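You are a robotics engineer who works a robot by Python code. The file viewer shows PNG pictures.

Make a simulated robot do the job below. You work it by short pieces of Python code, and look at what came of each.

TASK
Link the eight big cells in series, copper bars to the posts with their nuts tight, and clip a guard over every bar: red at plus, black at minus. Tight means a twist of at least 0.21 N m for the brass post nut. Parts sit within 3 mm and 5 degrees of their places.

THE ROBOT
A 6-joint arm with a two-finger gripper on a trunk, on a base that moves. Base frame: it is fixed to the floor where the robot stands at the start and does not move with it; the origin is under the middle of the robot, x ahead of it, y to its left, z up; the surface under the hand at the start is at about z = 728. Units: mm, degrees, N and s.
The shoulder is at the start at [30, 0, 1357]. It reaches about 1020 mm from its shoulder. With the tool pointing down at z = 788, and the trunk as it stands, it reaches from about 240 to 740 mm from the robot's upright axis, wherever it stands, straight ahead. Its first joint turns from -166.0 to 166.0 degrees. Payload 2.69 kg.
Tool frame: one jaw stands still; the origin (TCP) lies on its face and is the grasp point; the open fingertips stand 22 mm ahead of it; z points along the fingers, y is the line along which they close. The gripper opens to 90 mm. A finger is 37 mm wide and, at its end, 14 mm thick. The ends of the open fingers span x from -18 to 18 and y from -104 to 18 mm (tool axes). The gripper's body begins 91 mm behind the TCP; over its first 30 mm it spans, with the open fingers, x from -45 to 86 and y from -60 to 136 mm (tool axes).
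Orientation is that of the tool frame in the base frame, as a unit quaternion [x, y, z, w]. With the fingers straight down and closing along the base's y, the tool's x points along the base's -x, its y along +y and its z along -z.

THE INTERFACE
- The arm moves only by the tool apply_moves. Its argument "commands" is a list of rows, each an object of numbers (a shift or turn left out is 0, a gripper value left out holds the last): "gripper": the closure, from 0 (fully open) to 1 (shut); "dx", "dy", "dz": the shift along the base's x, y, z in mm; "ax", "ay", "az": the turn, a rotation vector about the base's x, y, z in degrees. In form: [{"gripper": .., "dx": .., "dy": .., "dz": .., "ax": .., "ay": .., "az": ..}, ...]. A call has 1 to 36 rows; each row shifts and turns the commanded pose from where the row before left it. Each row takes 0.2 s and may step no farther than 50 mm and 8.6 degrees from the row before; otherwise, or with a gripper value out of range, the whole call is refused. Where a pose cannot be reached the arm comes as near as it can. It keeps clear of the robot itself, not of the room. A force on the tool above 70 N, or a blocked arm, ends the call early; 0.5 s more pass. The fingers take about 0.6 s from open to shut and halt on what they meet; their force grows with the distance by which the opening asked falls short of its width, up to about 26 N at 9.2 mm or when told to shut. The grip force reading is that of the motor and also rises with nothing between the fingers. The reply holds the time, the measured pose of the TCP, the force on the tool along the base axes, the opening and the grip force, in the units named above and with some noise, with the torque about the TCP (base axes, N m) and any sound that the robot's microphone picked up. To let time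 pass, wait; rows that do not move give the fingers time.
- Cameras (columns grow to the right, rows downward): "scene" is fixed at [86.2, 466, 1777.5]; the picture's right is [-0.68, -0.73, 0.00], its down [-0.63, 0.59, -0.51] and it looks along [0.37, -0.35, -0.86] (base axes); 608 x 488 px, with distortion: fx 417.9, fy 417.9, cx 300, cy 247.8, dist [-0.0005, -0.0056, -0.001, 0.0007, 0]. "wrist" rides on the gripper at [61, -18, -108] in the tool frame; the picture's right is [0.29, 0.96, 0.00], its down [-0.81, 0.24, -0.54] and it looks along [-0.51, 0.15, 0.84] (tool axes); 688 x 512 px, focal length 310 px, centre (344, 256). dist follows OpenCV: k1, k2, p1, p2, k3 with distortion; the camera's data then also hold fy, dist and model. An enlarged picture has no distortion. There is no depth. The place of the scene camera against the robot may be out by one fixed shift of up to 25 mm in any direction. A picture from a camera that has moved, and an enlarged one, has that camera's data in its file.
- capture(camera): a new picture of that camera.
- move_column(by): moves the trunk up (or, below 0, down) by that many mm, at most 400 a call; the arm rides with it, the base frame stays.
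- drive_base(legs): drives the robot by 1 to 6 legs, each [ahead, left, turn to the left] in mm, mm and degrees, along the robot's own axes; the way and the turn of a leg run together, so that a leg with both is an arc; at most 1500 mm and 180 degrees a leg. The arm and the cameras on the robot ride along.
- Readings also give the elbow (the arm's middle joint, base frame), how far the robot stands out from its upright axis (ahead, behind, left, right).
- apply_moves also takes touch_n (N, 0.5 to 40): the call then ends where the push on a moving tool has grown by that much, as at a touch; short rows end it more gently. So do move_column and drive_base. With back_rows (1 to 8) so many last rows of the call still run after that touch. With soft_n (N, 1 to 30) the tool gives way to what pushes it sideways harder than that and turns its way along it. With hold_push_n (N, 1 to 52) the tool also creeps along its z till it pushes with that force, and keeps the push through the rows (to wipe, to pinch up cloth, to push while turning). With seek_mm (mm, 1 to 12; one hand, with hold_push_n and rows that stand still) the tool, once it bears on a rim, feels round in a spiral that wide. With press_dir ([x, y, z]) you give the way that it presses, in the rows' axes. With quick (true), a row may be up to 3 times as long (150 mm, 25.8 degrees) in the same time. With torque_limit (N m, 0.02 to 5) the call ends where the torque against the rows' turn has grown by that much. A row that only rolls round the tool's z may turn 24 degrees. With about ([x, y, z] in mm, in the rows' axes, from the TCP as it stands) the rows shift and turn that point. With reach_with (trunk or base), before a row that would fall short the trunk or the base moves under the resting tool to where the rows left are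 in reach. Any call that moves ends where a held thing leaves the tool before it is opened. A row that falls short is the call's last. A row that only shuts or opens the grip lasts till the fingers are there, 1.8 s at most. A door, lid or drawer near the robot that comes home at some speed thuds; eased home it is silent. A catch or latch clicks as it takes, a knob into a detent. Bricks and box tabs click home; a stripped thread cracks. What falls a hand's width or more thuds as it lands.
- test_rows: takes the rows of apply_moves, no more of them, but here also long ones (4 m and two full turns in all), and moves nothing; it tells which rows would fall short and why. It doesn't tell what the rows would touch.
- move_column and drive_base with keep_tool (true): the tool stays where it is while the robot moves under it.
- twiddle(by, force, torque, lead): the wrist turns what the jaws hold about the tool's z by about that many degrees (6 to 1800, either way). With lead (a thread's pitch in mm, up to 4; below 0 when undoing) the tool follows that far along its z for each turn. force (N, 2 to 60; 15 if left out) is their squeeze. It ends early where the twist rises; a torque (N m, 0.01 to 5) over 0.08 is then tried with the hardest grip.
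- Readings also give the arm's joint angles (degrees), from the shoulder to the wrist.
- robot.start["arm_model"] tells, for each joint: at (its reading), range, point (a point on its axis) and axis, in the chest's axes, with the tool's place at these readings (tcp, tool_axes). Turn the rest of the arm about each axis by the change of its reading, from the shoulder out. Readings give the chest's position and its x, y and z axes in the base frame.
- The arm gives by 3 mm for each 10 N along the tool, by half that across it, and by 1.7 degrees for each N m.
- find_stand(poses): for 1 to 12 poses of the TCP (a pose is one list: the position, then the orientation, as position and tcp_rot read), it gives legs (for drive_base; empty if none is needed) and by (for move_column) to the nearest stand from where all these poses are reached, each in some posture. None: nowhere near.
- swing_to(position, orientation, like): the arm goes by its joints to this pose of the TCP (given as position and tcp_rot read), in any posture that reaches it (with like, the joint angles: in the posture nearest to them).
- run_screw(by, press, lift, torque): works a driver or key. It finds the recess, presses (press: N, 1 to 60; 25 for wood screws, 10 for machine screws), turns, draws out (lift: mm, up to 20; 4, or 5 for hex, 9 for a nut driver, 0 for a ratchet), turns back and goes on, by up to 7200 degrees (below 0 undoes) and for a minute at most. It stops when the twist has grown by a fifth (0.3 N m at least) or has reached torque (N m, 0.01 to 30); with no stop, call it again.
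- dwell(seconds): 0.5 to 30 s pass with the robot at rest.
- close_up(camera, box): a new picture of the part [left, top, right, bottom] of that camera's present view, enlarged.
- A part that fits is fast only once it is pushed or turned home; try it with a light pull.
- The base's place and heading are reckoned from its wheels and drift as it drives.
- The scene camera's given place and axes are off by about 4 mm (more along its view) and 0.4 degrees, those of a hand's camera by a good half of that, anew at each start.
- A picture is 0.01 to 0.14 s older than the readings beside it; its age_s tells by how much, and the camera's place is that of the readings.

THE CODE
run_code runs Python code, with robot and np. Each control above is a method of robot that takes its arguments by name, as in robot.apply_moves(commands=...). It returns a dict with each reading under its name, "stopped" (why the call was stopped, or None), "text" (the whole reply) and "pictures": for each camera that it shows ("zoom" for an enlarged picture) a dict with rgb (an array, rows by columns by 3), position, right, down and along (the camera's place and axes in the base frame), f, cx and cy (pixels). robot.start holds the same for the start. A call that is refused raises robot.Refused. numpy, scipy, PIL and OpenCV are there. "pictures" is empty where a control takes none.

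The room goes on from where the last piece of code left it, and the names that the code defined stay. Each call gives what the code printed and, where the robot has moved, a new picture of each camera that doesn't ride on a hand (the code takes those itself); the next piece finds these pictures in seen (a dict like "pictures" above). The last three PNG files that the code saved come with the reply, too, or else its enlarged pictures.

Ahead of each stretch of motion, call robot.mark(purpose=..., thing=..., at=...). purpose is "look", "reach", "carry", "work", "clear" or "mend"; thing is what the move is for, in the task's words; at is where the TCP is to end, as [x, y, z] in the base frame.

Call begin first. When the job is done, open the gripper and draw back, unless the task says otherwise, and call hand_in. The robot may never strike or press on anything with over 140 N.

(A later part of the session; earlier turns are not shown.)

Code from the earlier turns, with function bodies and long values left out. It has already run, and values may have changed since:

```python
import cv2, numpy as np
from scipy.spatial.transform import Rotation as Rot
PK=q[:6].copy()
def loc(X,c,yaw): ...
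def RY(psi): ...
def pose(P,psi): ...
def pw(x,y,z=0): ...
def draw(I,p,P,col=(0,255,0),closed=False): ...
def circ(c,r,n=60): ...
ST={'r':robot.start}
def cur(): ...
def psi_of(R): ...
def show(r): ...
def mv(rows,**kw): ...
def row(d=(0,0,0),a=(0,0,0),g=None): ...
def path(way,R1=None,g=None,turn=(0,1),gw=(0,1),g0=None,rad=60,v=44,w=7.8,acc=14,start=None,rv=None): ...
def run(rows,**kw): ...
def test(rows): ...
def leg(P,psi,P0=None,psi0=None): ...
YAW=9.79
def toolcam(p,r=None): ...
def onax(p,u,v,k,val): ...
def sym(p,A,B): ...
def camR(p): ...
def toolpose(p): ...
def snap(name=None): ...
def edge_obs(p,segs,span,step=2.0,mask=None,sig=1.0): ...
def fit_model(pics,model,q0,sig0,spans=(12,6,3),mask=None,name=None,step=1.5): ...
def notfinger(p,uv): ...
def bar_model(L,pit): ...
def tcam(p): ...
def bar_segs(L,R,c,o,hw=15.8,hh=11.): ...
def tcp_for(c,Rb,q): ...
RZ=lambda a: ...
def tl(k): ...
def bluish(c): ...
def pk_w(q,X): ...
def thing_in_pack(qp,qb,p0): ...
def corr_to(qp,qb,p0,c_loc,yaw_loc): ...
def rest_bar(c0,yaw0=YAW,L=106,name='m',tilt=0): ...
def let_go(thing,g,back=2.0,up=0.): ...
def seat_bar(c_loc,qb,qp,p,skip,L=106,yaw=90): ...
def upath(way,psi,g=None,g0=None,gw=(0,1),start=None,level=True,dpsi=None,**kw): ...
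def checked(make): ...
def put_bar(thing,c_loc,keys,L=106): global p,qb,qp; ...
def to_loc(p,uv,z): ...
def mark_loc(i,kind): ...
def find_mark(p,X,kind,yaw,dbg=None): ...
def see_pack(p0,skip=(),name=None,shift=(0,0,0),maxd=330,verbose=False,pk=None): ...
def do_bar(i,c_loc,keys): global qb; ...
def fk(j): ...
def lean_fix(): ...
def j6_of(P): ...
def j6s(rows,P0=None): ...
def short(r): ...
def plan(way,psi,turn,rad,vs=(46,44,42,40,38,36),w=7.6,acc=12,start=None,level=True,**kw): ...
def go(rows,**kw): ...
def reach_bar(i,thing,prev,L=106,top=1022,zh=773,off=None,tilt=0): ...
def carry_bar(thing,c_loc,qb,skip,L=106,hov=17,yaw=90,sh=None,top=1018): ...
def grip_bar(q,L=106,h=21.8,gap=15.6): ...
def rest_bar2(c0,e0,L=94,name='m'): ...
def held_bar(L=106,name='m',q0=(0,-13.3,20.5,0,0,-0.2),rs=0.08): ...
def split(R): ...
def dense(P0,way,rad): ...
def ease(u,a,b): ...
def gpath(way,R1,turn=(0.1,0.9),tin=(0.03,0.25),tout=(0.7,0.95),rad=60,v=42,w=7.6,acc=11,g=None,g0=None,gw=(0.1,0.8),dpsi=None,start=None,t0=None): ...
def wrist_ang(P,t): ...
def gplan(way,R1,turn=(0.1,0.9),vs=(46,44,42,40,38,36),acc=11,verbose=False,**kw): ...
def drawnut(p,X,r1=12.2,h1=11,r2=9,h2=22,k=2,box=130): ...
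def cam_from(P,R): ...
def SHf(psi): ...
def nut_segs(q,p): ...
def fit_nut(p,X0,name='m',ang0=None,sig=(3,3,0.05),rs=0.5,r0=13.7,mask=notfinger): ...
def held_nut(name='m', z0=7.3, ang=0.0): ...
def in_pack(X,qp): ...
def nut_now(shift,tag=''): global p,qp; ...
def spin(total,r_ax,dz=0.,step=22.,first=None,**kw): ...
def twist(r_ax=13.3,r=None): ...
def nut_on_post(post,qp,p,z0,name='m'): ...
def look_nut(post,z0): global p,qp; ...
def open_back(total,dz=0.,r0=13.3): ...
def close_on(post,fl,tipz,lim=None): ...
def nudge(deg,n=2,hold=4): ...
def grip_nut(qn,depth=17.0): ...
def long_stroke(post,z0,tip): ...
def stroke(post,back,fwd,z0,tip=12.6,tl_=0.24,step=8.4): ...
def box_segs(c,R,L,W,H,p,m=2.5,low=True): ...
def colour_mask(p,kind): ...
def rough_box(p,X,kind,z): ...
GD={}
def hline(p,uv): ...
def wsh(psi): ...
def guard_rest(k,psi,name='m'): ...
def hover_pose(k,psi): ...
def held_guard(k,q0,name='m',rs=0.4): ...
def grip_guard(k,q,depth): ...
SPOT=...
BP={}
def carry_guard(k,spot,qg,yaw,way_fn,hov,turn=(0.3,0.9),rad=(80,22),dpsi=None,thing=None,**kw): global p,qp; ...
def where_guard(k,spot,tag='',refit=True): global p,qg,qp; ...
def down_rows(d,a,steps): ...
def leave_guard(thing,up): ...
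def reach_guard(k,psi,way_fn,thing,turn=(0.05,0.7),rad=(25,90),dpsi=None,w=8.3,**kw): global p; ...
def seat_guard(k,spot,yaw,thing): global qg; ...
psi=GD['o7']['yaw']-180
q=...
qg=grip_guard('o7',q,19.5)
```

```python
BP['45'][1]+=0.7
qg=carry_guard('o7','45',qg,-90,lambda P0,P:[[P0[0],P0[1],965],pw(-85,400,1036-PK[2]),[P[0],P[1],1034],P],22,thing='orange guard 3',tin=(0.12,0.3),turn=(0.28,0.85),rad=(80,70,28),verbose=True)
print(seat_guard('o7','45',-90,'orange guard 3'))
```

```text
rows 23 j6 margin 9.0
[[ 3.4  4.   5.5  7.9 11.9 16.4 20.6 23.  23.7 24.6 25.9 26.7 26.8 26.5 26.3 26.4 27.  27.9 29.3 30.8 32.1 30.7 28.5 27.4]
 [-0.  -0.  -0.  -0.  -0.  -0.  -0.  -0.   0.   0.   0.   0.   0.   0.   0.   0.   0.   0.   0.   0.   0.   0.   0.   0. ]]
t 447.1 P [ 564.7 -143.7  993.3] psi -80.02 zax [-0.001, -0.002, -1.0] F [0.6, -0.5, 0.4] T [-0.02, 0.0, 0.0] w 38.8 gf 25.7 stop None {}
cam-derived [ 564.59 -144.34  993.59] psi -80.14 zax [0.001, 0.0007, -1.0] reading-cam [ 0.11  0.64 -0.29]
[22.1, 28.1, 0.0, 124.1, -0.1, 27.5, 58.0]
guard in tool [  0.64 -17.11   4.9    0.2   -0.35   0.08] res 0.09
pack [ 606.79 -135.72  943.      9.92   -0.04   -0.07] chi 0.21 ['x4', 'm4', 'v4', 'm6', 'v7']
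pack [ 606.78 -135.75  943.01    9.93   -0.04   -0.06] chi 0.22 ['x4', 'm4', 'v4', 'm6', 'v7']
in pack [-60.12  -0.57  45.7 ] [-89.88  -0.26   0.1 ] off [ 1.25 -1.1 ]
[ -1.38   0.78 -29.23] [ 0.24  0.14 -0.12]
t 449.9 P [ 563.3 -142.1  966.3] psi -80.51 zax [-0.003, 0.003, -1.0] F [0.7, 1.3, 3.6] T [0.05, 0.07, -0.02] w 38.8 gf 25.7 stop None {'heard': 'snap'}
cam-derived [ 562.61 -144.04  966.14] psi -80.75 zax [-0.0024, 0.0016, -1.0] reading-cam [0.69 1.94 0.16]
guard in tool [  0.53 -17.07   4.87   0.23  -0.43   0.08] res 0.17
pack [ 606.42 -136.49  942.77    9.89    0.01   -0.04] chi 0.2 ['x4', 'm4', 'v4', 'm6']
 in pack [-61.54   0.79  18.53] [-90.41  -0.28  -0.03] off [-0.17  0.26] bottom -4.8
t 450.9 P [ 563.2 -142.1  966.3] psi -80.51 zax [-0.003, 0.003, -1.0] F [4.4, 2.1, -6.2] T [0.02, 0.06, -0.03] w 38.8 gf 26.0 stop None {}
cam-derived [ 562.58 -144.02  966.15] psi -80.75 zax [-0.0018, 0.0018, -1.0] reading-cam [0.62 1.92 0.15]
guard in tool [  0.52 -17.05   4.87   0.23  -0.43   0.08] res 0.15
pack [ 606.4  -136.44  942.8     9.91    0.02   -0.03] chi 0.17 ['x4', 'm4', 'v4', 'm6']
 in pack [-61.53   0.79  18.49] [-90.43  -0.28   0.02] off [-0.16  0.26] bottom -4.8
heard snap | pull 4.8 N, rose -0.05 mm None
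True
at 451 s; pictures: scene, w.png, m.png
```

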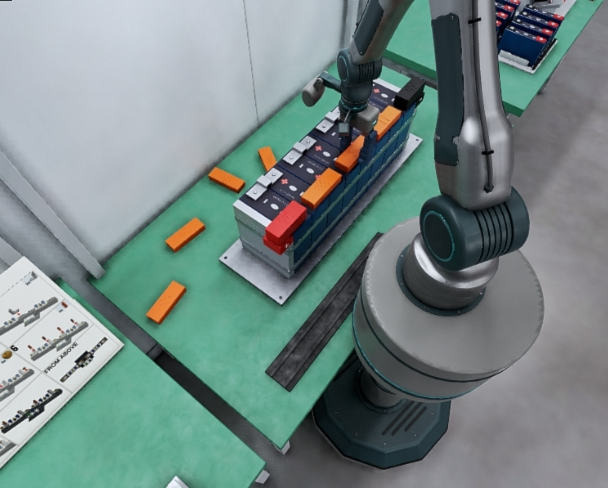

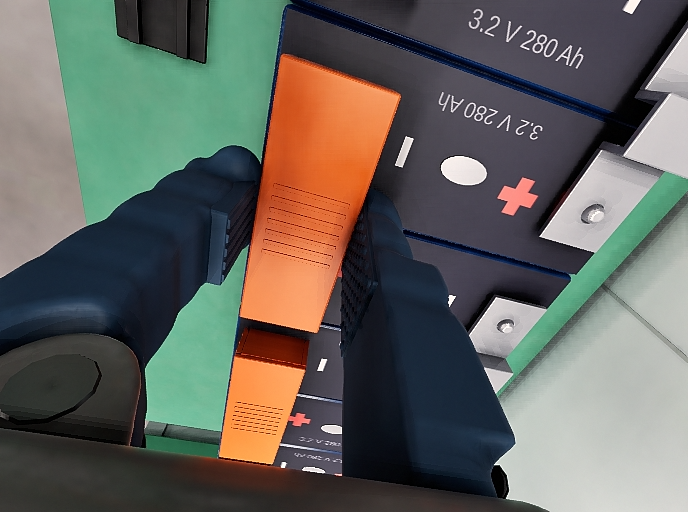

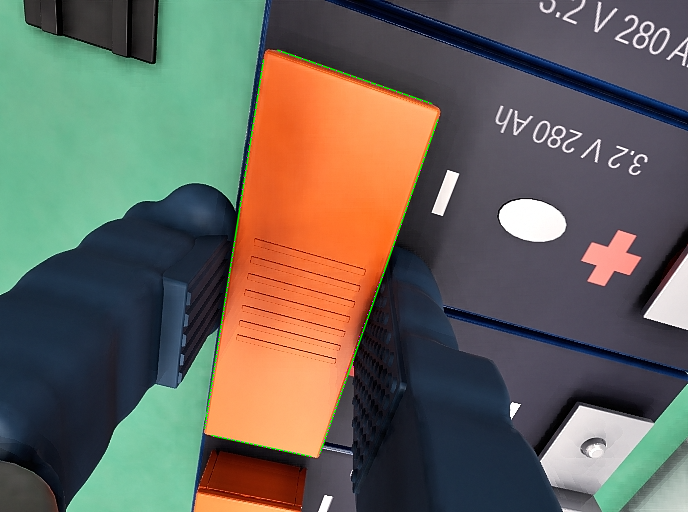

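```python
leave_guard('orange guard 3',20)
psi=GD['o2']['yaw']-180
def wall_clear(rows):
    X,Q=cur(); m=1e9; C=np.array([[-48,150,-130],[45,150,-130],[88,0,-110],[88,-40,-110],[-48,-62,-100],[50,-62,-100]],float)
    for r_ in rows:
        X=X+[r_['dx'],r_['dy'],r_['dz']]; Q=Rot.from_rotvec([r_['ax'],r_['ay'],r_['az']],degrees=True)*Q
        m=min(m,385-loc(X-[3,-1,0]+Q.apply(C),PK[:3],YAW)[:,0].max())
    return m
_gplan=gplan
def gplan(*a,**k):
    rows=_gplan(*a,**k); m=wall_clear(rows); print('wall clearance %.0f'%m); assert m>12; return rows
q=reach_guard('o2',psi,lambda P0,T:[P0+[0,0,30],[T[0],T[1],1015],T],'orange guard 4',turn=(0.03,0.38),rad=(25,70))
print(ST['r']['stands out'])
qg=grip_guard('o2',q,19.5); print(ST['r']['joint angles'])
```

```text
t 452.9 P [ 566.4 -141.8  990.7] psi -80.51 zax [0.003, -0.003, -1.0] F [-0.3, 0.5, 0.3] T [-0.01, 0.03, -0.01] w 50.5 gf 0.1 stop None {}
rows 18 j6 margin 9.0
[[26.6 28.4 31.4 33.3 35.  36.6 38.3 40.1 42.2 45.3 49.9 53.4 52.8 49.6 46.7 44.6 43.4 42.8 42.5]
 [-0.1 -0.1 -0.1 -0.  -0.  -0.   0.   0.   0.   0.   0.   0.   0.   0.   0.   0.   0.   0.   0. ]]
wall clearance 19
t 457.0 P [840.3 -59.1 776.3] psi -22.01 zax [0.002, 0.002, -1.0] F [0.6, 1.0, 0.1] T [0.0, -0.03, -0.05] w 50.5 gf 0.0 stop None {}
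cam-derived [840.02 -59.27 776.4 ] psi -21.98 zax [0.0002, 0.0025, -1.0] reading-cam [ 0.28  0.17 -0.1 ]
[6.8, 75.6, 0.0, 62.4, 0.2, 41.6, 14.9]
o2 at rest [832.   -81.04 742.27 158.01] res 0.21 off the guess [-1.75 -1.64 -0.73]
in tool [ -0.74 -23.27  34.07]
[815.0, 270.0, 270.0, 270.0]
[  0.25  -3.97 -29.33] -0.01
t 458.8 P [841.4 -65.7 747.3] psi -21.90 zax [-0.007, 0.005, -1.0] F [0.2, 1.4, 0.1] T [0.03, 0.01, 0.01] w 38.6 gf 25.8 stop None {}
cam-derived [841.52 -64.6  747.83] psi -22.13 zax [-0.0052, 0.0065, -1.0] reading-cam [-0.12 -1.1  -0.53]
top by height 5.6
guard in tool [  1.58 -17.11   4.63   0.08  -0.38  -0.09] res 0.16
[7.3, 79.6, 0.0, 58.7, 0.4, 41.8, 14.3]
at 459 s; pictures: scene, w.png, m.png
```

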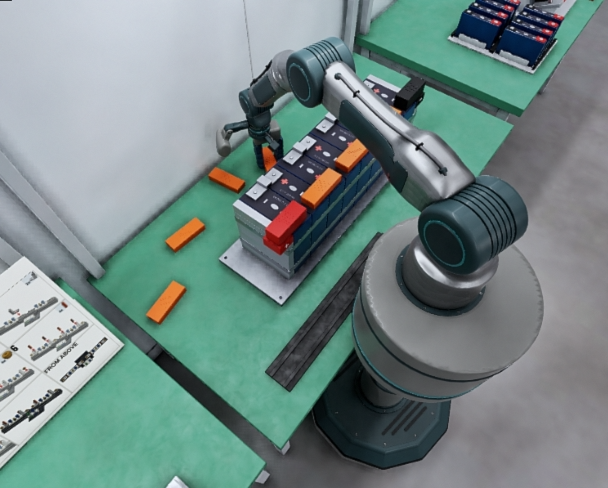

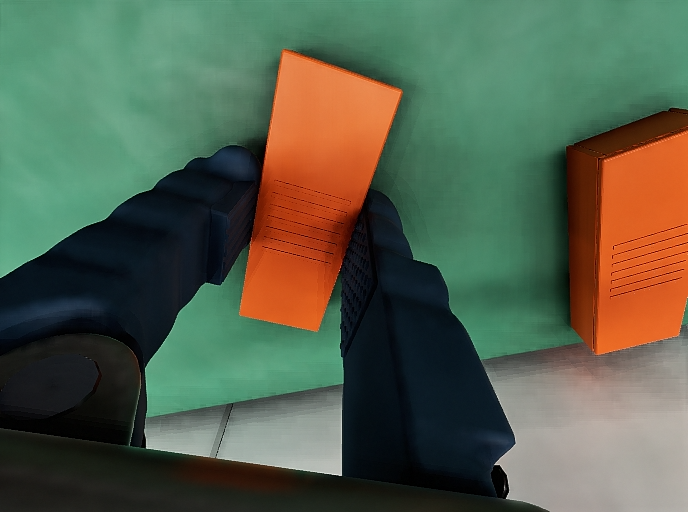

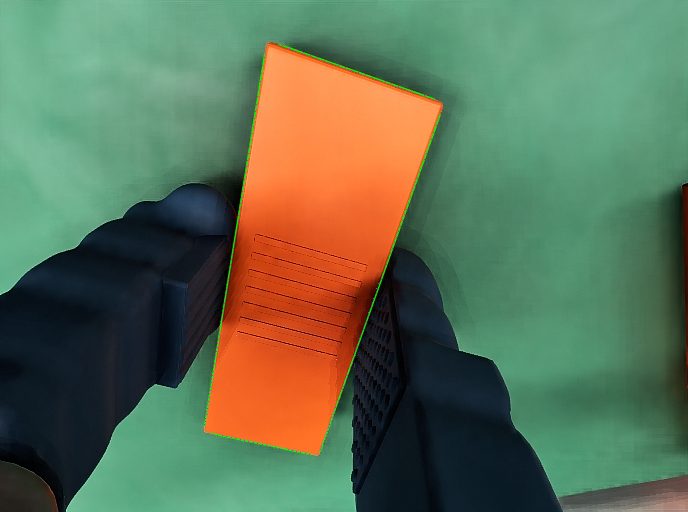

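```python
BP['78'][1]+=0.7
qg=carry_guard('o2','78',qg,-90,lambda P0,P:[[P0[0]-12,P0[1],1022],[P[0],P[1],1022],P],22,thing='orange guard 4',tin=(0.05,0.3),turn=(0.47,0.93),rad=(85,24))
print(seat_guard('o2','78',-90,'orange guard 4'))
```

```text
rows 18 j6 margin 9.0
wall clearance 20
t 462.8 P [ 720.5 -335.1  992.1] psi -80.51 zax [0.004, -0.008, -1.0] F [0.9, 0.8, -0.8] T [0.03, 0.02, 0.02] w 38.6 gf 25.6 stop None {}
cam-derived [ 720.44 -337.08  992.18] psi -80.59 zax [0.0048, -0.006, -1.0] reading-cam [ 0.06  1.98 -0.08]
[32.4, 51.0, 0.0, 76.8, -0.4, 51.5, 48.3]
guard in tool [  1.78 -17.1    4.58   0.11  -0.47  -0.1 ] res 0.10
pack [ 606.95 -136.2   942.47    9.91   -0.03   -0.01] chi 0.27 ['x7', 'm7', 'v7']
pack [ 606.9  -136.22  942.45    9.93   -0.03   -0.01] chi 0.27 ['x7', 'm7', 'v7']
in pack [  60.17 -215.53   45.02] [-90.42  -0.84   0.08] off [-1.24  0.04]
[  1.25   0.23 -28.57] [0.82 0.22 0.41]
t 465.5 P [ 720.5 -336.3  966.8] psi -80.18 zax [0.004, -0.001, -1.0] F [-0.7, 1.3, 5.7] T [0.25, 0.05, -0.02] w 38.6 gf 26.1 stop None {'heard': 'snap'}
cam-derived [ 720.98 -335.77  966.57] psi -80.16 zax [0.002, 0.0051, -1.0] reading-cam [-0.48 -0.53  0.23]
guard in tool [  1.75 -17.14   4.62   0.13  -0.26  -0.11] res 0.14
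pack [ 606.21 -135.39  943.09    9.93   -0.03   -0.03] chi 0.28 ['x7', 'm7', 'v7']
 in pack [  61.38 -215.38   18.69] [-89.96   0.04   0.02] off [-0.03  0.2 ] bottom -4.6
t 466.6 P [ 720.5 -336.3  966.8] psi -80.18 zax [0.004, -0.001, -1.0] F [-0.7, 0.7, -2.3] T [0.24, -0.06, 0.0] w 38.6 gf 25.7 stop None {}
cam-derived [ 721.   -335.7   966.59] psi -80.16 zax [0.0022, 0.0049, -1.0] reading-cam [-0.5  -0.6   0.21]
guard in tool [  1.76 -17.13   4.62   0.13  -0.25  -0.13] res 0.14
pack [ 606.26 -135.22  943.76    9.99    0.01   -0.02] chi 0.15 ['m7', 'v7']
 in pack [  61.12 -215.53   18.1 ] [-90.01   0.02   0.05] off [-0.29  0.05] bottom -5.2
heard snap | pull 1.8 N, rose -0.60 mm None
True
at 467 s; pictures: scene, w.png, m.png
```

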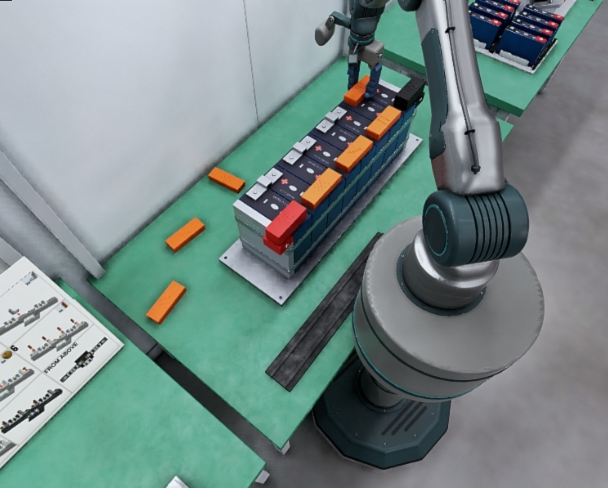

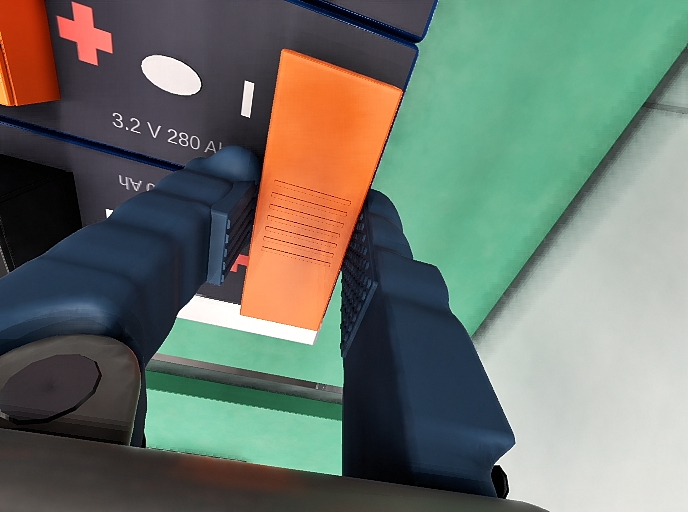

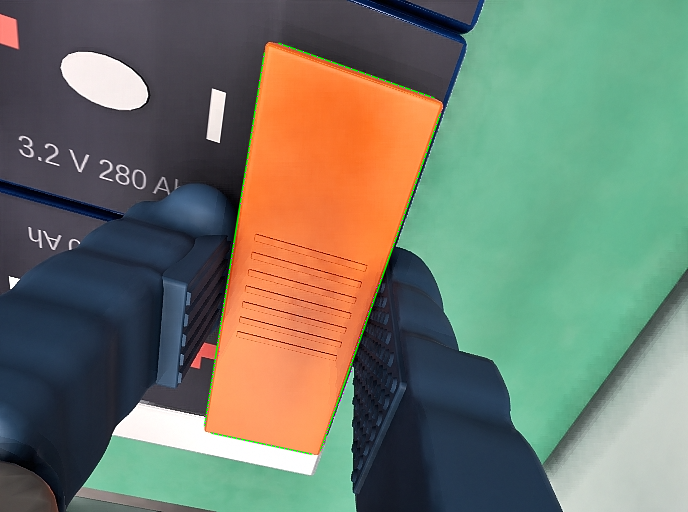

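```python
leave_guard('orange guard 4',20)
psi=GD['o3']['yaw']
q=reach_guard('o3',psi,lambda P0,T:[P0+[0,0,28],[T[0]-12,T[1],1010],T+[0,0,60],T],'orange guard 5',turn=(0.03,0.52),rad=(22,90,25))
qg=grip_guard('o3',q,19.5); print(ST['r']['joint angles'])
assert 37<ST['r']['grip_width']<40.5
qg=carry_guard('o3','56',qg,90,lambda P0,P:[[P0[0]-15,P0[1],1022],[P[0],P[1],1022],P],22,thing='orange guard 5',tin=(0.05,0.3),turn=(0.33,0.92),rad=(90,24))
print(seat_guard('o3','56',90,'orange guard 5'))
```

```text
t 468.2 P [ 725.7 -335.2  987.8] psi -80.02 zax [0.002, -0.01, -1.0] F [0.5, 0.2, 0.0] T [-0.01, 0.01, 0.01] w 50.7 gf 0.1 stop None {}
rows 23 j6 margin 9.0
[[51.5 52.4 53.5 52.9 52.3 51.8 51.5 51.1 51.  50.9 50.9 51.1 51.4 51.9 52.9 54.2 54.4 52.5 49.9 48.  46.7 45.8 45.3 45.1]
 [-0.4 -0.4 -0.4 -0.3 -0.2 -0.1  0.   0.   0.   0.   0.   0.   0.   0.   0.   0.   0.   0.   0.   0.   0.   0.   0.   0. ]]
wall clearance 43
t 473.9 P [857.2  88.3 779.5] psi 16.68 zax [-0.001, -0.004, -1.0] F [-0.1, -0.2, -0.2] T [0.0, -0.02, 0.0] w 50.7 gf 0.0 stop None {}
cam-derived [856.73  88.86 779.31] psi 16.60 zax [-0.0054, -0.0029, -1.0] reading-cam [ 0.47 -0.56  0.19]
[-5.6, 77.4, 0.0, 57.6, -0.4, 45.0, -10.9]
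o3 at rest [864.5   67.9  741.92  16.99] res 0.26 off the guess [ 1.04  0.46 -1.08]
in tool [ -1.69 -22.26  37.41]
[  3.    -1.92 -32.59] 0.39
t 475.7 P [861.9  83.6 746.5] psi 17.14 zax [0.0, 0.0, -1.0] F [0.3, -0.6, 0.5] T [0.0, -0.05, -0.04] w 38.9 gf 25.8 stop None {}
cam-derived [859.68  84.23 748.25] psi 17.09 zax [-0.004, 0.0018, -1.0] reading-cam [ 2.22 -0.63 -1.75]
top by height 6.3
guard in tool [  1.94 -17.14   5.26   0.01  -0.15   0.01] res 0.18
[-5.1, 82.1, 0.0, 52.5, 0.0, 45.2, -12.1]
rows 20 j6 margin 9.0
wall clearance 40
t 480.8 P [ 658.1 -200.5  991.2] psi 99.98 zax [0.004, -0.001, -1.0] F [0.7, -0.8, -0.3] T [-0.01, -0.02, 0.0] w 38.9 gf 26.0 stop None {}
cam-derived [ 657.11 -200.    992.89] psi 99.94 zax [0.0044, -0.0016, -1.0] reading-cam [ 0.99 -0.5  -1.69]
[24.0, 37.8, 0.0, 104.2, 0.1, 37.5, -124.1]
guard in tool [  2.16 -17.11   5.28   0.04  -0.28  -0.02] res 0.09
pack [ 601.86 -137.85  943.51    9.89   -0.03    0.07] chi 0.18 ['m3', 'm6', 'v6']
pack [ 601.89 -137.89  943.59    9.91   -0.03    0.04] chi 0.12 ['m3', 'm6', 'v6']
in pack [ 60.87 -72.82  44.11] [90.07 -0.11 -0.23] off [-0.77 -0.37]
[  0.72   0.55 -27.55] [-0.15  0.2  -0.07]
t 483.6 P [ 657.5 -199.7  966.6] psi 99.98 zax [0.002, -0.001, -1.0] F [0.3, 0.4, 4.5] T [-0.05, 0.18, 0.0] w 38.9 gf 26.2 stop None {'heard': 'snap'}
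cam-derived [ 656.7  -199.53  967.3 ] psi 99.95 zax [-0.0004, -0.0019, -1.0] reading-cam [ 0.8  -0.17 -0.7 ]
guard in tool [  2.12 -17.12   5.26   0.07  -0.24  -0.02] res 0.09
pack [ 600.68 -137.76  943.55    9.89   -0.02    0.11] chi 0.17 ['m3', 'x4', 'm6', 'v6']
 in pack [ 61.7  -72.55  18.6 ] [90.12 -0.03  0.03] off [ 0.07 -0.1 ] bottom -4.7
t 484.6 P [ 657.5 -199.7  966.6] psi 99.98 zax [0.0, 0.0, -1.0] F [-0.2, -4.6, -2.8] T [-0.02, 0.11, -0.02] w 38.9 gf 25.8 stop None {}
cam-derived [ 656.66 -199.49  967.28] psi 99.93 zax [-0.0009, -0.0025, -1.0] reading-cam [ 0.84 -0.21 -0.68]
guard in tool [  2.12 -17.11   5.26   0.07  -0.24  -0.02] res 0.09
pack [ 600.66 -137.79  943.58    9.9    -0.02    0.09] chi 0.2 ['m3', 'x4', 'm6', 'v6']
 in pack [ 61.67 -72.51  18.52] [90.1  -0.02  0.07] off [ 0.04 -0.06] bottom -4.8
heard snap | pull 3.5 N, rose -0.08 mm None
True
at 485 s; pictures: scene, w.png, m.png
```

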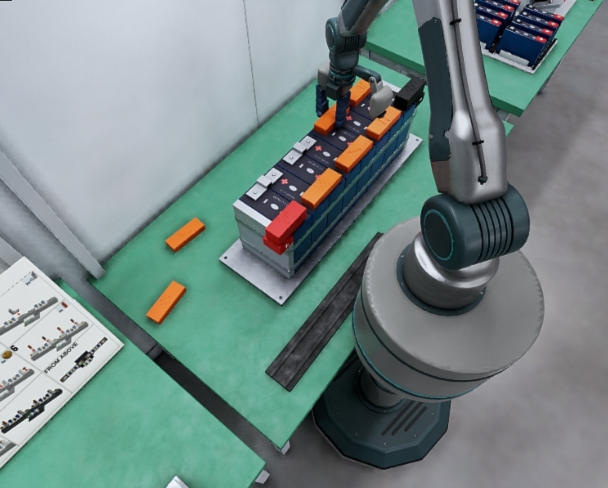

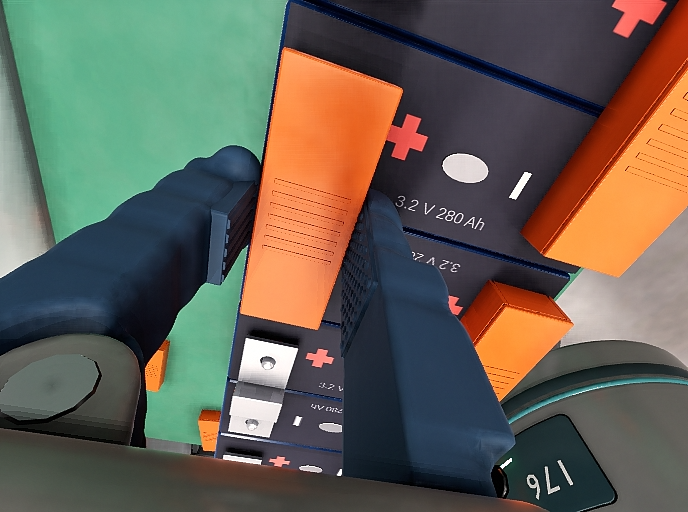

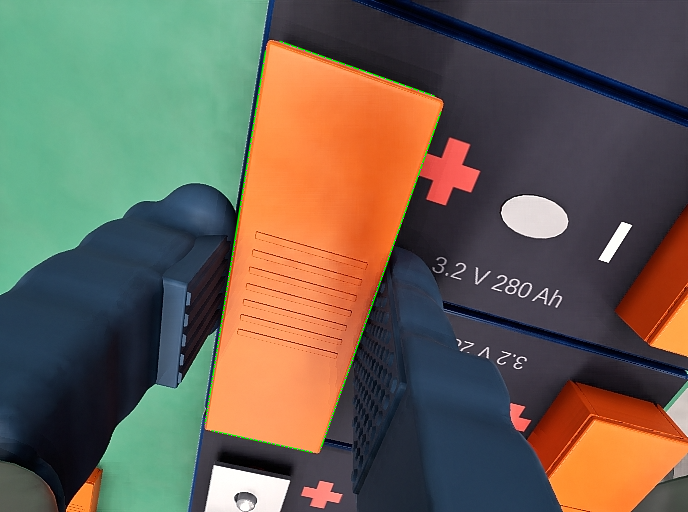

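```python
print(cur()); print(GD); print(SPOT); print(BP)
```

```text
(array([ 657.5, -199.7,  966.6]), Rotation.from_matrix(array([[ 0.17, -0.98,  0.  ],
                            [-0.98, -0.17, -0.  ],
                            [ 0.  ,  0.  , -1.  ]])))
{'o1': {'c': array([ 434.08, -410.4 ,  743.1 ]), 'yaw': np.float64(91.68628691745332), 'L': 113.5, 'W': 39.2, 'H': 23.3, 'kind': 'orange'}, 'o2': {'c': array([830.84, -80.93, 743.1 ]), 'yaw': np.float64(157.9800471014232), 'L': 113.5, 'W': 39.2, 'H': 23.3, 'kind': 'orange'}, 'o3': {'c': array([862.28,  66.66, 743.1 ]), 'yaw': np.float64(16.871547970671703), 'L': 113.5, 'W': 39.2, 'H': 23.3, 'kind': 'orange'}, 'o4': {'c': array([780.66, 279.89, 743.1 ]), 'yaw': np.float64(94.30131013381245), 'L': 113.5, 'W': 39.2, 'H': 23.3, 'kind': 'orange'}, 'o5': {'c': array([637.45, 439.29, 743.1 ]), 'yaw': np.float64(108.0006135364253), 'L': 113.5, 'W': 39.2, 'H': 23.3, 'kind': 'orange'}, 'o6': {'c': array([459.08, 356.92, 743.1 ]), 'yaw': np.float64(102.21055910447718), 'L': 113.5, 'W': 39.2, 'H': 23.3, 'kind': 'orange'}, 'o7': {'c': array([331.07, 408.98, 743.1 ]), 'yaw': np.float64(174.73917551406794), 'L': 113.5, 'W': 39.2, 'H': 23.3, 'kind': 'orange'}, 'red': {'c': array([ 380.47, -248.52,  757.8 ]), 'yaw': np.float64(108.20375866466333), 'L': 101.3, 'W': 39.2, 'H': 38, 'kind': 'red'}, 'black': {'c': array([ 355.02, -388.92,  757.8 ]), 'yaw': np.float64(98.71719588357793), 'L': 101.3, 'W': 39.2, 'H': 38, 'kind': 'black'}}
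{'minus': (-61.5, -282, 94), 'plus': (-61.5, 282, 94), '67': (-61.5, -144, 106), '45': (-61.5, 0, 106), '23': (-61.5, 144, 106), '12': (61.5, 216, 106), '34': (61.5, 72, 106), '56': (61.5, -72, 106), '78': (61.5, -216, 106)}
{'minus': array([ -62.22, -281.33,    0.16]), 'plus': array([-61.35, 282.69,  -0.04]), '67': array([ -61.01, -144.11,   -0.01]), '45': array([-61.37,   0.53,   0.  ]), '23': array([-61.51, 144.73,   0.2 ]), '12': array([ 61.65, 215.45,   0.  ]), '34': array([61.63, 71.56,  0.  ]), '56': array([ 61.63, -72.45,   0.  ]), '78': array([  61.41, -215.58,    0.  ])}
at 485 s; pictures: none, as the robot has not moved
```

```python
leave_guard('orange guard 5',20)
psi=GD['o4']['yaw']
q=reach_guard('o4',psi,lambda P0,T:[P0+[0,0,35],[T[0],T[1],1022],T],'orange guard 6',turn=(0.05,0.5),rad=(25,60))
print(q, cur()[0])
```

```text
t 486.9 P [ 654.2 -200.2  990.6] psi 99.98 zax [-0.002, 0.001, -1.0] F [0.4, 0.8, -0.9] T [-0.01, -0.01, -0.01] w 50.8 gf 0.1 stop None {}
rows 20 j6 margin 9.0
[[37.2 38.4 40.5 40.4 40.  39.9 40.2 40.9 42.  43.5 45.4 47.7 50.2 49.9 46.3 42.7 40.  38.1 36.9 36.2 35.9]
 [ 0.   0.   0.   0.   0.   0.   0.   0.   0.   0.   0.   0.   0.   0.   0.   0.   0.   0.   0.   0.   0. ]]
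wall clearance 96
t 492.0 P [761.  276.  775.3] psi 94.30 zax [0.003, -0.003, -1.0] F [-1.0, 0.3, -0.3] T [0.01, -0.02, 0.0] w 50.8 gf 0.1 stop None {}
cam-derived [761.89 275.85 777.69] psi 94.14 zax [0.0041, -0.0036, -1.0] reading-cam [-0.89  0.15 -2.39]
[-23.0, 71.5, 0.0, 72.6, -0.4, 35.5, -71.0]
o4 at rest [783.3  276.79 742.77  94.37] res 0.09 off the guess [ 1.98 -0.38 -0.23]
in tool [  0.48 -21.29  35.01]
[783.3  276.79 742.77  94.37] [761.  276.  775.3]
at 492 s; pictures: scene, w.png, m.png
```

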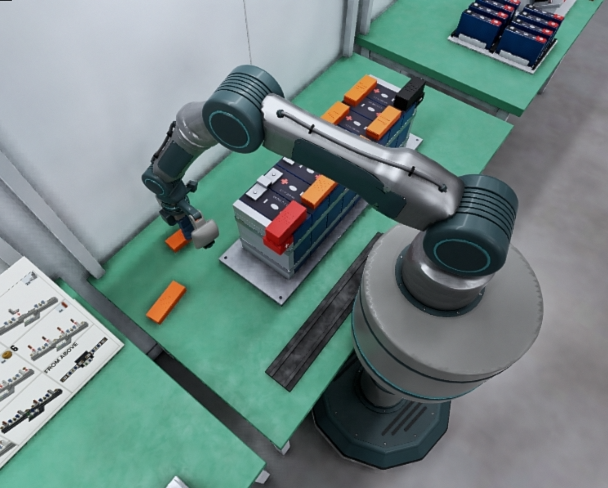

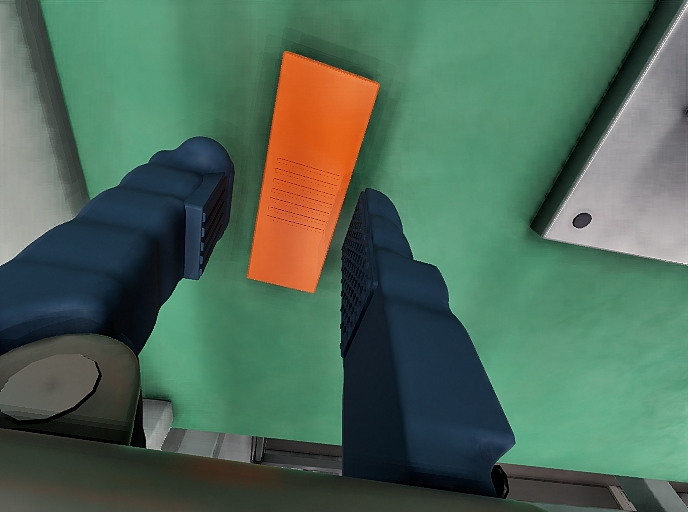

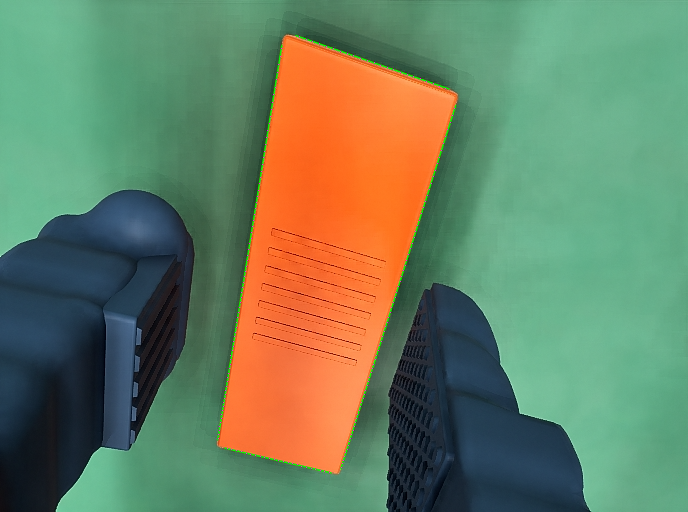

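```python
qg=grip_guard('o4',q,19.5); assert 37<ST['r']['grip_width']<40.5
qg=carry_guard('o4','34',qg,90,lambda P0,P:[[P0[0],P0[1],1025],[P[0],P[1],1025],P],22,thing='orange guard 6',tin=(0.05,0.3),turn=(0.3,0.85),rad=(70,24))
```

```text
[  1.79   0.44 -30.13] 0.23
t 493.9 P [764.7 275.8 747.5] psi 94.30 zax [-0.004, -0.007, -1.0] F [-0.2, 0.4, 0.7] T [0.02, 0.0, 0.0] w 38.8 gf 25.5 stop None {}
cam-derived [764.26 276.87 747.25] psi 94.21 zax [-0.0047, -0.0078, -1.0] reading-cam [ 0.44 -1.07  0.25]
top by height 4.5
guard in tool [  1.04 -17.08   5.28   0.26  -0.5   -0.  ] res 0.12
rows 17 j6 margin 9.0
wall clearance 91
t 498.4 P [635.7 -58.8 993.7] psi 99.82 zax [0.008, 0.006, -1.0] F [0.5, -0.5, -0.4] T [0.02, 0.03, -0.01] w 38.8 gf 25.8 stop None {}
cam-derived [635.55 -60.2  993.84] psi 99.77 zax [0.0069, 0.0022, -1.0] reading-cam [ 0.15  1.4  -0.14]
[9.7, 31.8, 0.0, 116.4, 0.7, 31.1, -110.2]
guard in tool [  1.06 -17.09   8.61   0.22  -0.48  -0.17] res 0.15
pack [ 602.79 -140.1   943.25    9.93    0.     -0.02] chi 0.2 ['m1', 'm4', 'v4']
pack [ 602.76 -140.05  943.26    9.93    0.02   -0.02] chi 0.09 ['m1', 'm4', 'v4']
in pack [63.2  71.89 42.13] [90.07 -0.56 -0.59] off [1.58 0.32]
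at 498 s; pictures: scene, w.png, m.png
```

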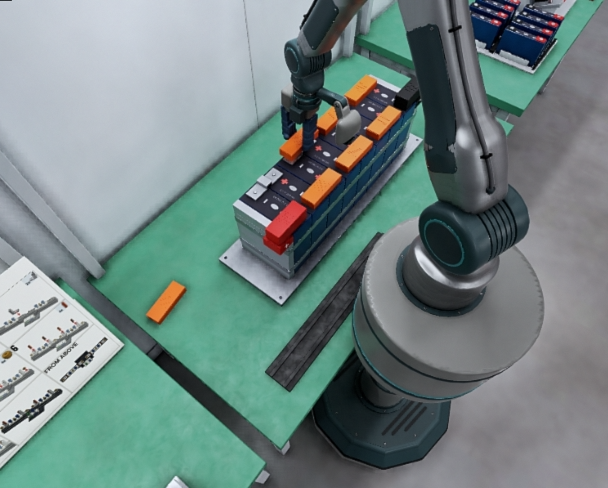

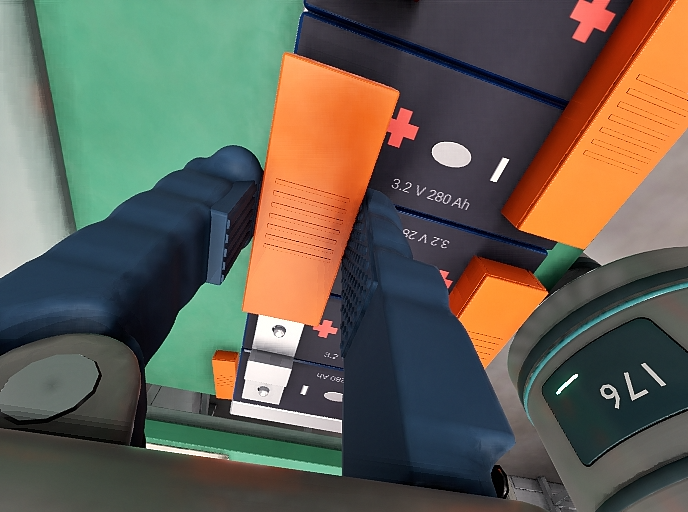

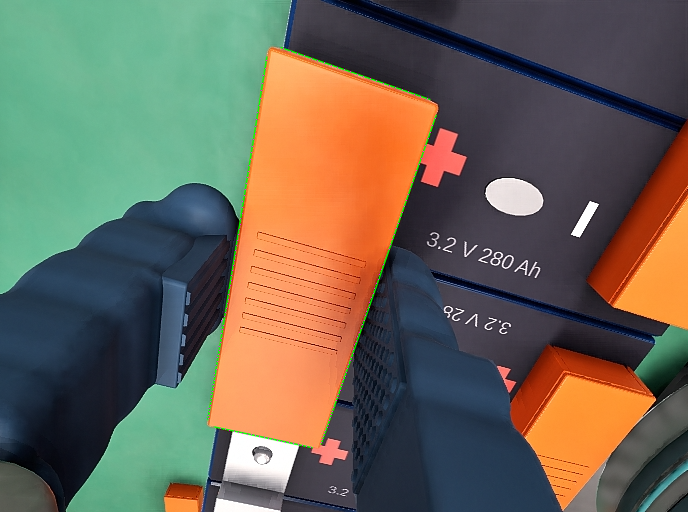

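```python
print(seat_guard('o4','34',90,'orange guard 6'))
```

```text
[ -1.43  -0.49 -25.46] [-0.65  0.49 -0.06]
t 500.9 P [633.2 -58.1 970.2] psi 99.82 zax [0.007, 0.005, -1.0] F [-0.3, -0.7, 5.3] T [-0.13, 0.23, 0.02] w 39.4 gf 25.9 stop None {'heard': 'snap'}
cam-derived [633.64 -58.92 970.87] psi 99.78 zax [0.0069, 0.0011, -1.0] reading-cam [-0.44  0.82 -0.67]
guard in tool [  1.02 -17.08   8.65   0.23  -0.47  -0.25] res 0.14
pack [ 602.31 -138.17  943.38    9.93    0.03    0.03] chi 0.17 ['m1', 'x2', 'm4', 'v4']
 in pack [61.66 71.61 18.96] [90.08 -0.44 -0.68] off [0.03 0.05] bottom -4.3
t 502.0 P [633.3 -58.3 970.2] psi 99.66 zax [0.0, -0.003, -1.0] F [1.8, -3.6, -2.7] T [-0.21, 0.38, 0.02] w 39.4 gf 25.7 stop None {}
cam-derived [633.49 -57.97 969.63] psi 99.71 zax [-0.0045, -0.0034, -1.0] reading-cam [-0.19 -0.33  0.57]
guard in tool [  1.08 -17.1    8.61   0.22  -0.34  -0.25] res 0.12
pack [ 601.99 -137.04  942.52    9.89    0.02   -0.  ] chi 0.2 ['m1', 'x2', 'm4', 'v4']
 in pack [61.66 71.32 18.44] [90.04 -0.19  0.02] off [ 0.04 -0.24] bottom -4.9
heard snap | pull 1.9 N, rose -0.52 mm None
True
at 502 s; pictures: scene, w.png, m.png
```

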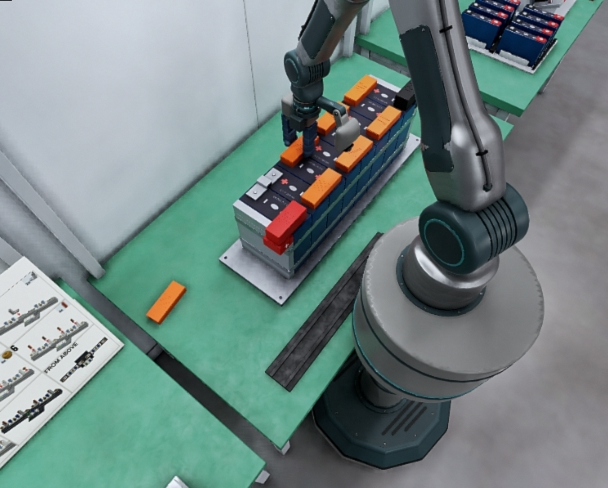

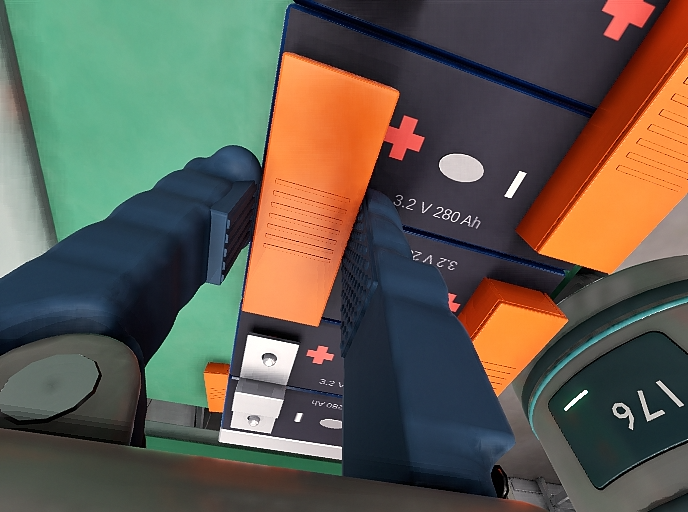

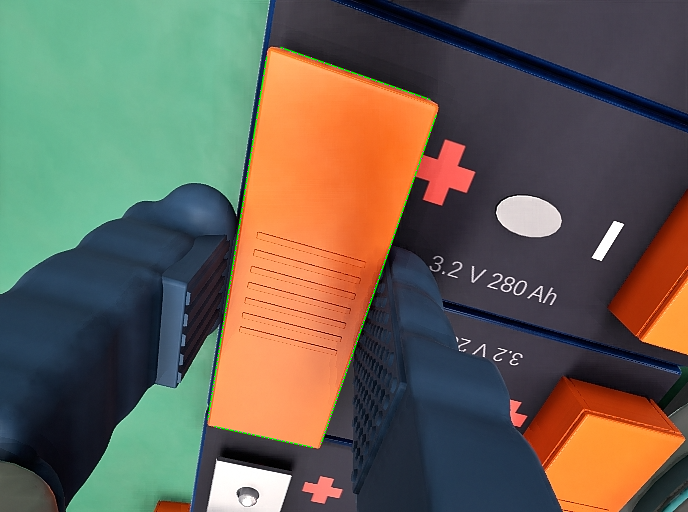

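```python
leave_guard('orange guard 6',20)
psi=GD['o5']['yaw']
q=reach_guard('o5',psi,lambda P0,T:[P0+[0,0,30],[T[0],T[1],1020],T],'orange guard 7',turn=(0.05,0.6),rad=(25,140))
print(q, cur()[0])
```

```text
t 504.6 P [630.7 -59.5 993.2] psi 99.73 zax [0.002, 0.006, -1.0] F [0.2, 0.0, -0.4] T [-0.02, 0.0, -0.04] w 50.7 gf 0.1 stop None {}
rows 19 j6 margin 9.0
[[30.9 32.5 34.4 34.1 34.  34.2 34.7 35.7 36.9 38.6 40.5 42.  42.3 41.  38.3 35.2 32.7 31.1 30.1 29.7]
 [ 0.4  0.4  0.3  0.2  0.   0.   0.   0.   0.   0.   0.   0.   0.   0.   0.   0.   0.   0.   0.   0. ]]
wall clearance 208
t 509.4 P [616.6 430.6 776.9] psi 107.73 zax [0.003, 0.0, -1.0] F [0.4, -0.3, 0.3] T [-0.04, 0.0, 0.0] w 50.7 gf 0.1 stop None {}
cam-derived [617.2  431.07 775.73] psi 107.61 zax [0.0029, 0.0007, -1.0] reading-cam [-0.6  -0.47  1.17]
[-41.8, 67.9, 0.0, 82.6, -0.3, 29.1, -65.8]
o5 at rest [638.84 436.39 741.73 108.11] res 0.09 off the guess [ 0.33  0.36 -1.27]
in tool [  1.47 -22.13  34.07]
[638.84 436.39 741.73 108.11] [616.6 430.6 776.9]
at 509 s; pictures: scene, w.png, m.png
```

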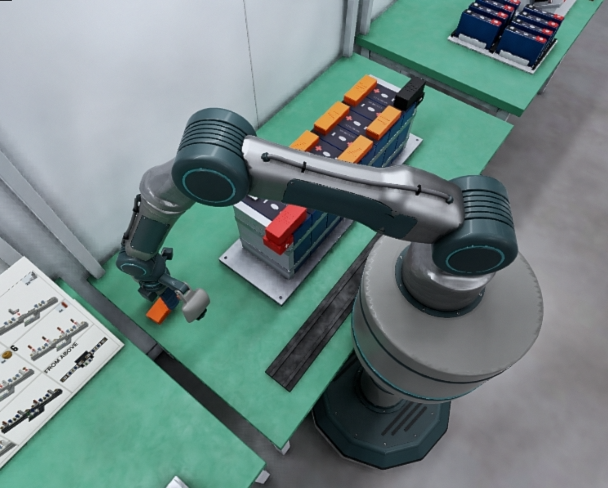

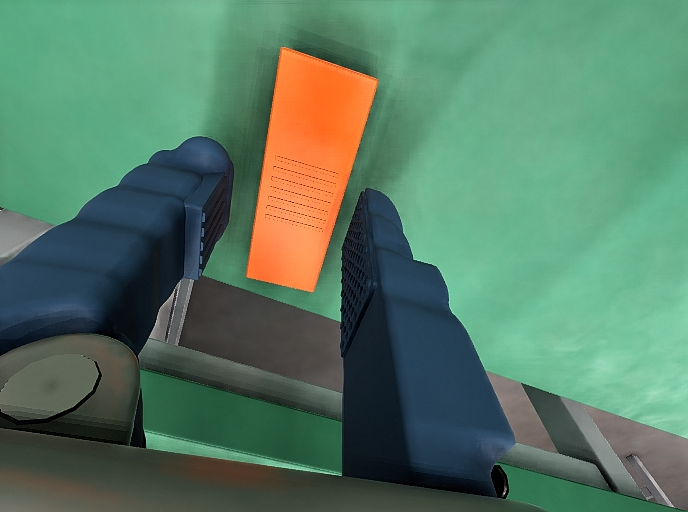

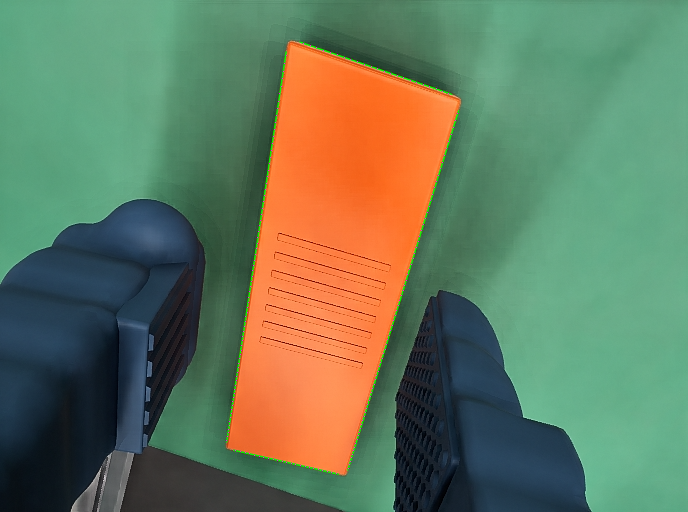

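```python
qg=grip_guard('o5',q,19.5); assert 37<ST['r']['grip_width']<40.5
qg=carry_guard('o5','12',qg,90,lambda P0,P:[[P0[0],P0[1],1018],[P[0],P[1],1018],P],22,thing='orange guard 7',tin=(0.05,0.3),turn=(0.2,0.85),rad=(130,20))
```

```text
[  2.7    0.18 -29.2 ] 0.49
t 511.3 P [622.7 430.8 747.4] psi 108.23 zax [0.007, -0.0, -1.0] F [0.2, -0.5, 2.3] T [-0.1, -0.04, -0.03] w 38.8 gf 25.9 stop None {}
cam-derived [621.24 431.43 748.84] psi 108.10 zax [0.0038, -0.0024, -1.0] reading-cam [ 1.46 -0.63 -1.44]
top by height 7.1
guard in tool [  0.33 -17.06   5.67   0.26  -0.49  -0.06] res 0.13
rows 16 j6 margin 9.0
wall clearance 203
t 515.0 P [609.4  82.3 995.5] psi 99.66 zax [-0.003, -0.0, -1.0] F [-0.5, 0.4, -0.3] T [0.01, 0.0, 0.0] w 38.8 gf 26.0 stop None {}
cam-derived [609.33  82.74 995.06] psi 99.58 zax [-0.0043, -0.001, -1.0] reading-cam [ 0.07 -0.44  0.44]
[-7.6, 29.5, 0.0, 121.0, 0.0, 29.5, -92.1]
guard in tool [  0.39 -17.08   5.65   0.25  -0.5   -0.08] res 0.12
pack [ 602.1  -137.79  943.25    9.88    0.01    0.02] chi 0.13 ['m2', 'v2']
pack [ 602.39 -137.76  943.39    9.96   -0.      0.  ] chi 0.11 ['m2', 'v2']
in pack [ 62.04 215.48  45.94] [89.86 -0.48  0.18] off [0.39 0.02]
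at 515 s; pictures: scene, w.png, m.png
```

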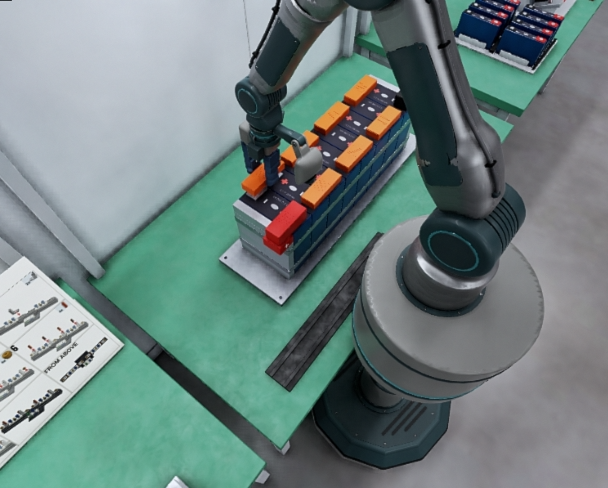

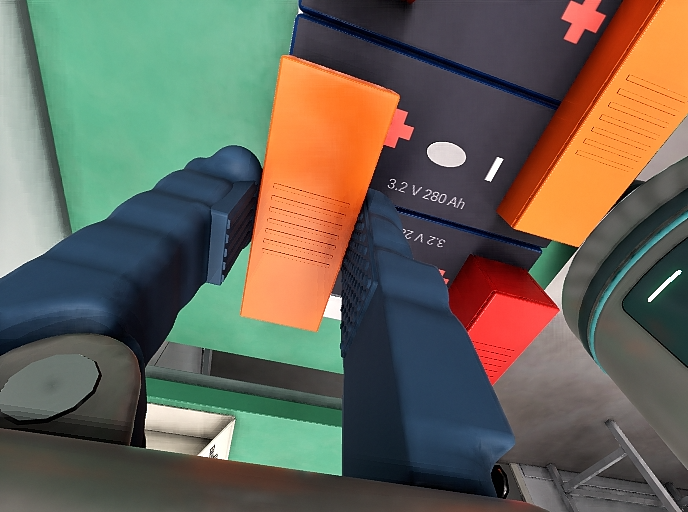

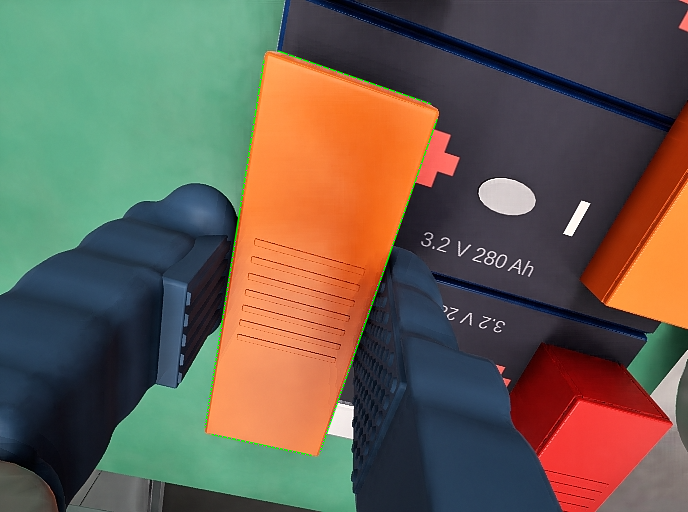

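```python
print(seat_guard('o5','12',90,'orange guard 7'))
```

```text
[ -0.4   -0.08 -29.49] [-0.45 -0.26  0.13]
t 517.8 P [610.1  81.5 966.6] psi 99.66 zax [-0.001, -0.002, -1.0] F [-1.2, 0.8, 6.4] T [-0.05, -0.01, 0.0] w 38.8 gf 26.0 stop None {'heard': 'snap'}
cam-derived [609.52  82.77 967.68] psi 99.52 zax [-0.0031, -0.002, -1.0] reading-cam [ 0.58 -1.27 -1.08]
guard in tool [  0.34 -17.07   5.66   0.25  -0.4   -0.12] res 0.13
pack [ 602.97 -137.23  943.51    9.99   -0.      0.  ] chi 0.13 ['m2', 'v2']
 in pack [ 61.66 215.04  18.44] [89.79 -0.32  0.08] off [ 0.02 -0.42] bottom -4.9
t 518.9 P [610.2  81.5 966.7] psi 99.66 zax [-0.003, -0.003, -1.0] F [-1.2, 1.8, -5.8] T [-0.08, -0.05, 0.02] w 38.8 gf 25.8 stop None {}
cam-derived [609.49  82.73 967.69] psi 99.53 zax [-0.0043, -0.0023, -1.0] reading-cam [ 0.71 -1.23 -0.99]
guard in tool [  0.35 -17.07   5.67   0.25  -0.42  -0.16] res 0.12
pack [ 602.69 -137.3   943.48    9.93   -0.     -0.  ] chi 0.08 ['m2', 'v2']
 in pack [ 61.67 215.1   18.46] [89.85 -0.33  0.11] off [ 0.03 -0.35] bottom -4.8
heard snap | pull 5.4 N, rose 0.02 mm None
True
at 519 s; pictures: scene, w.png, m.png
```

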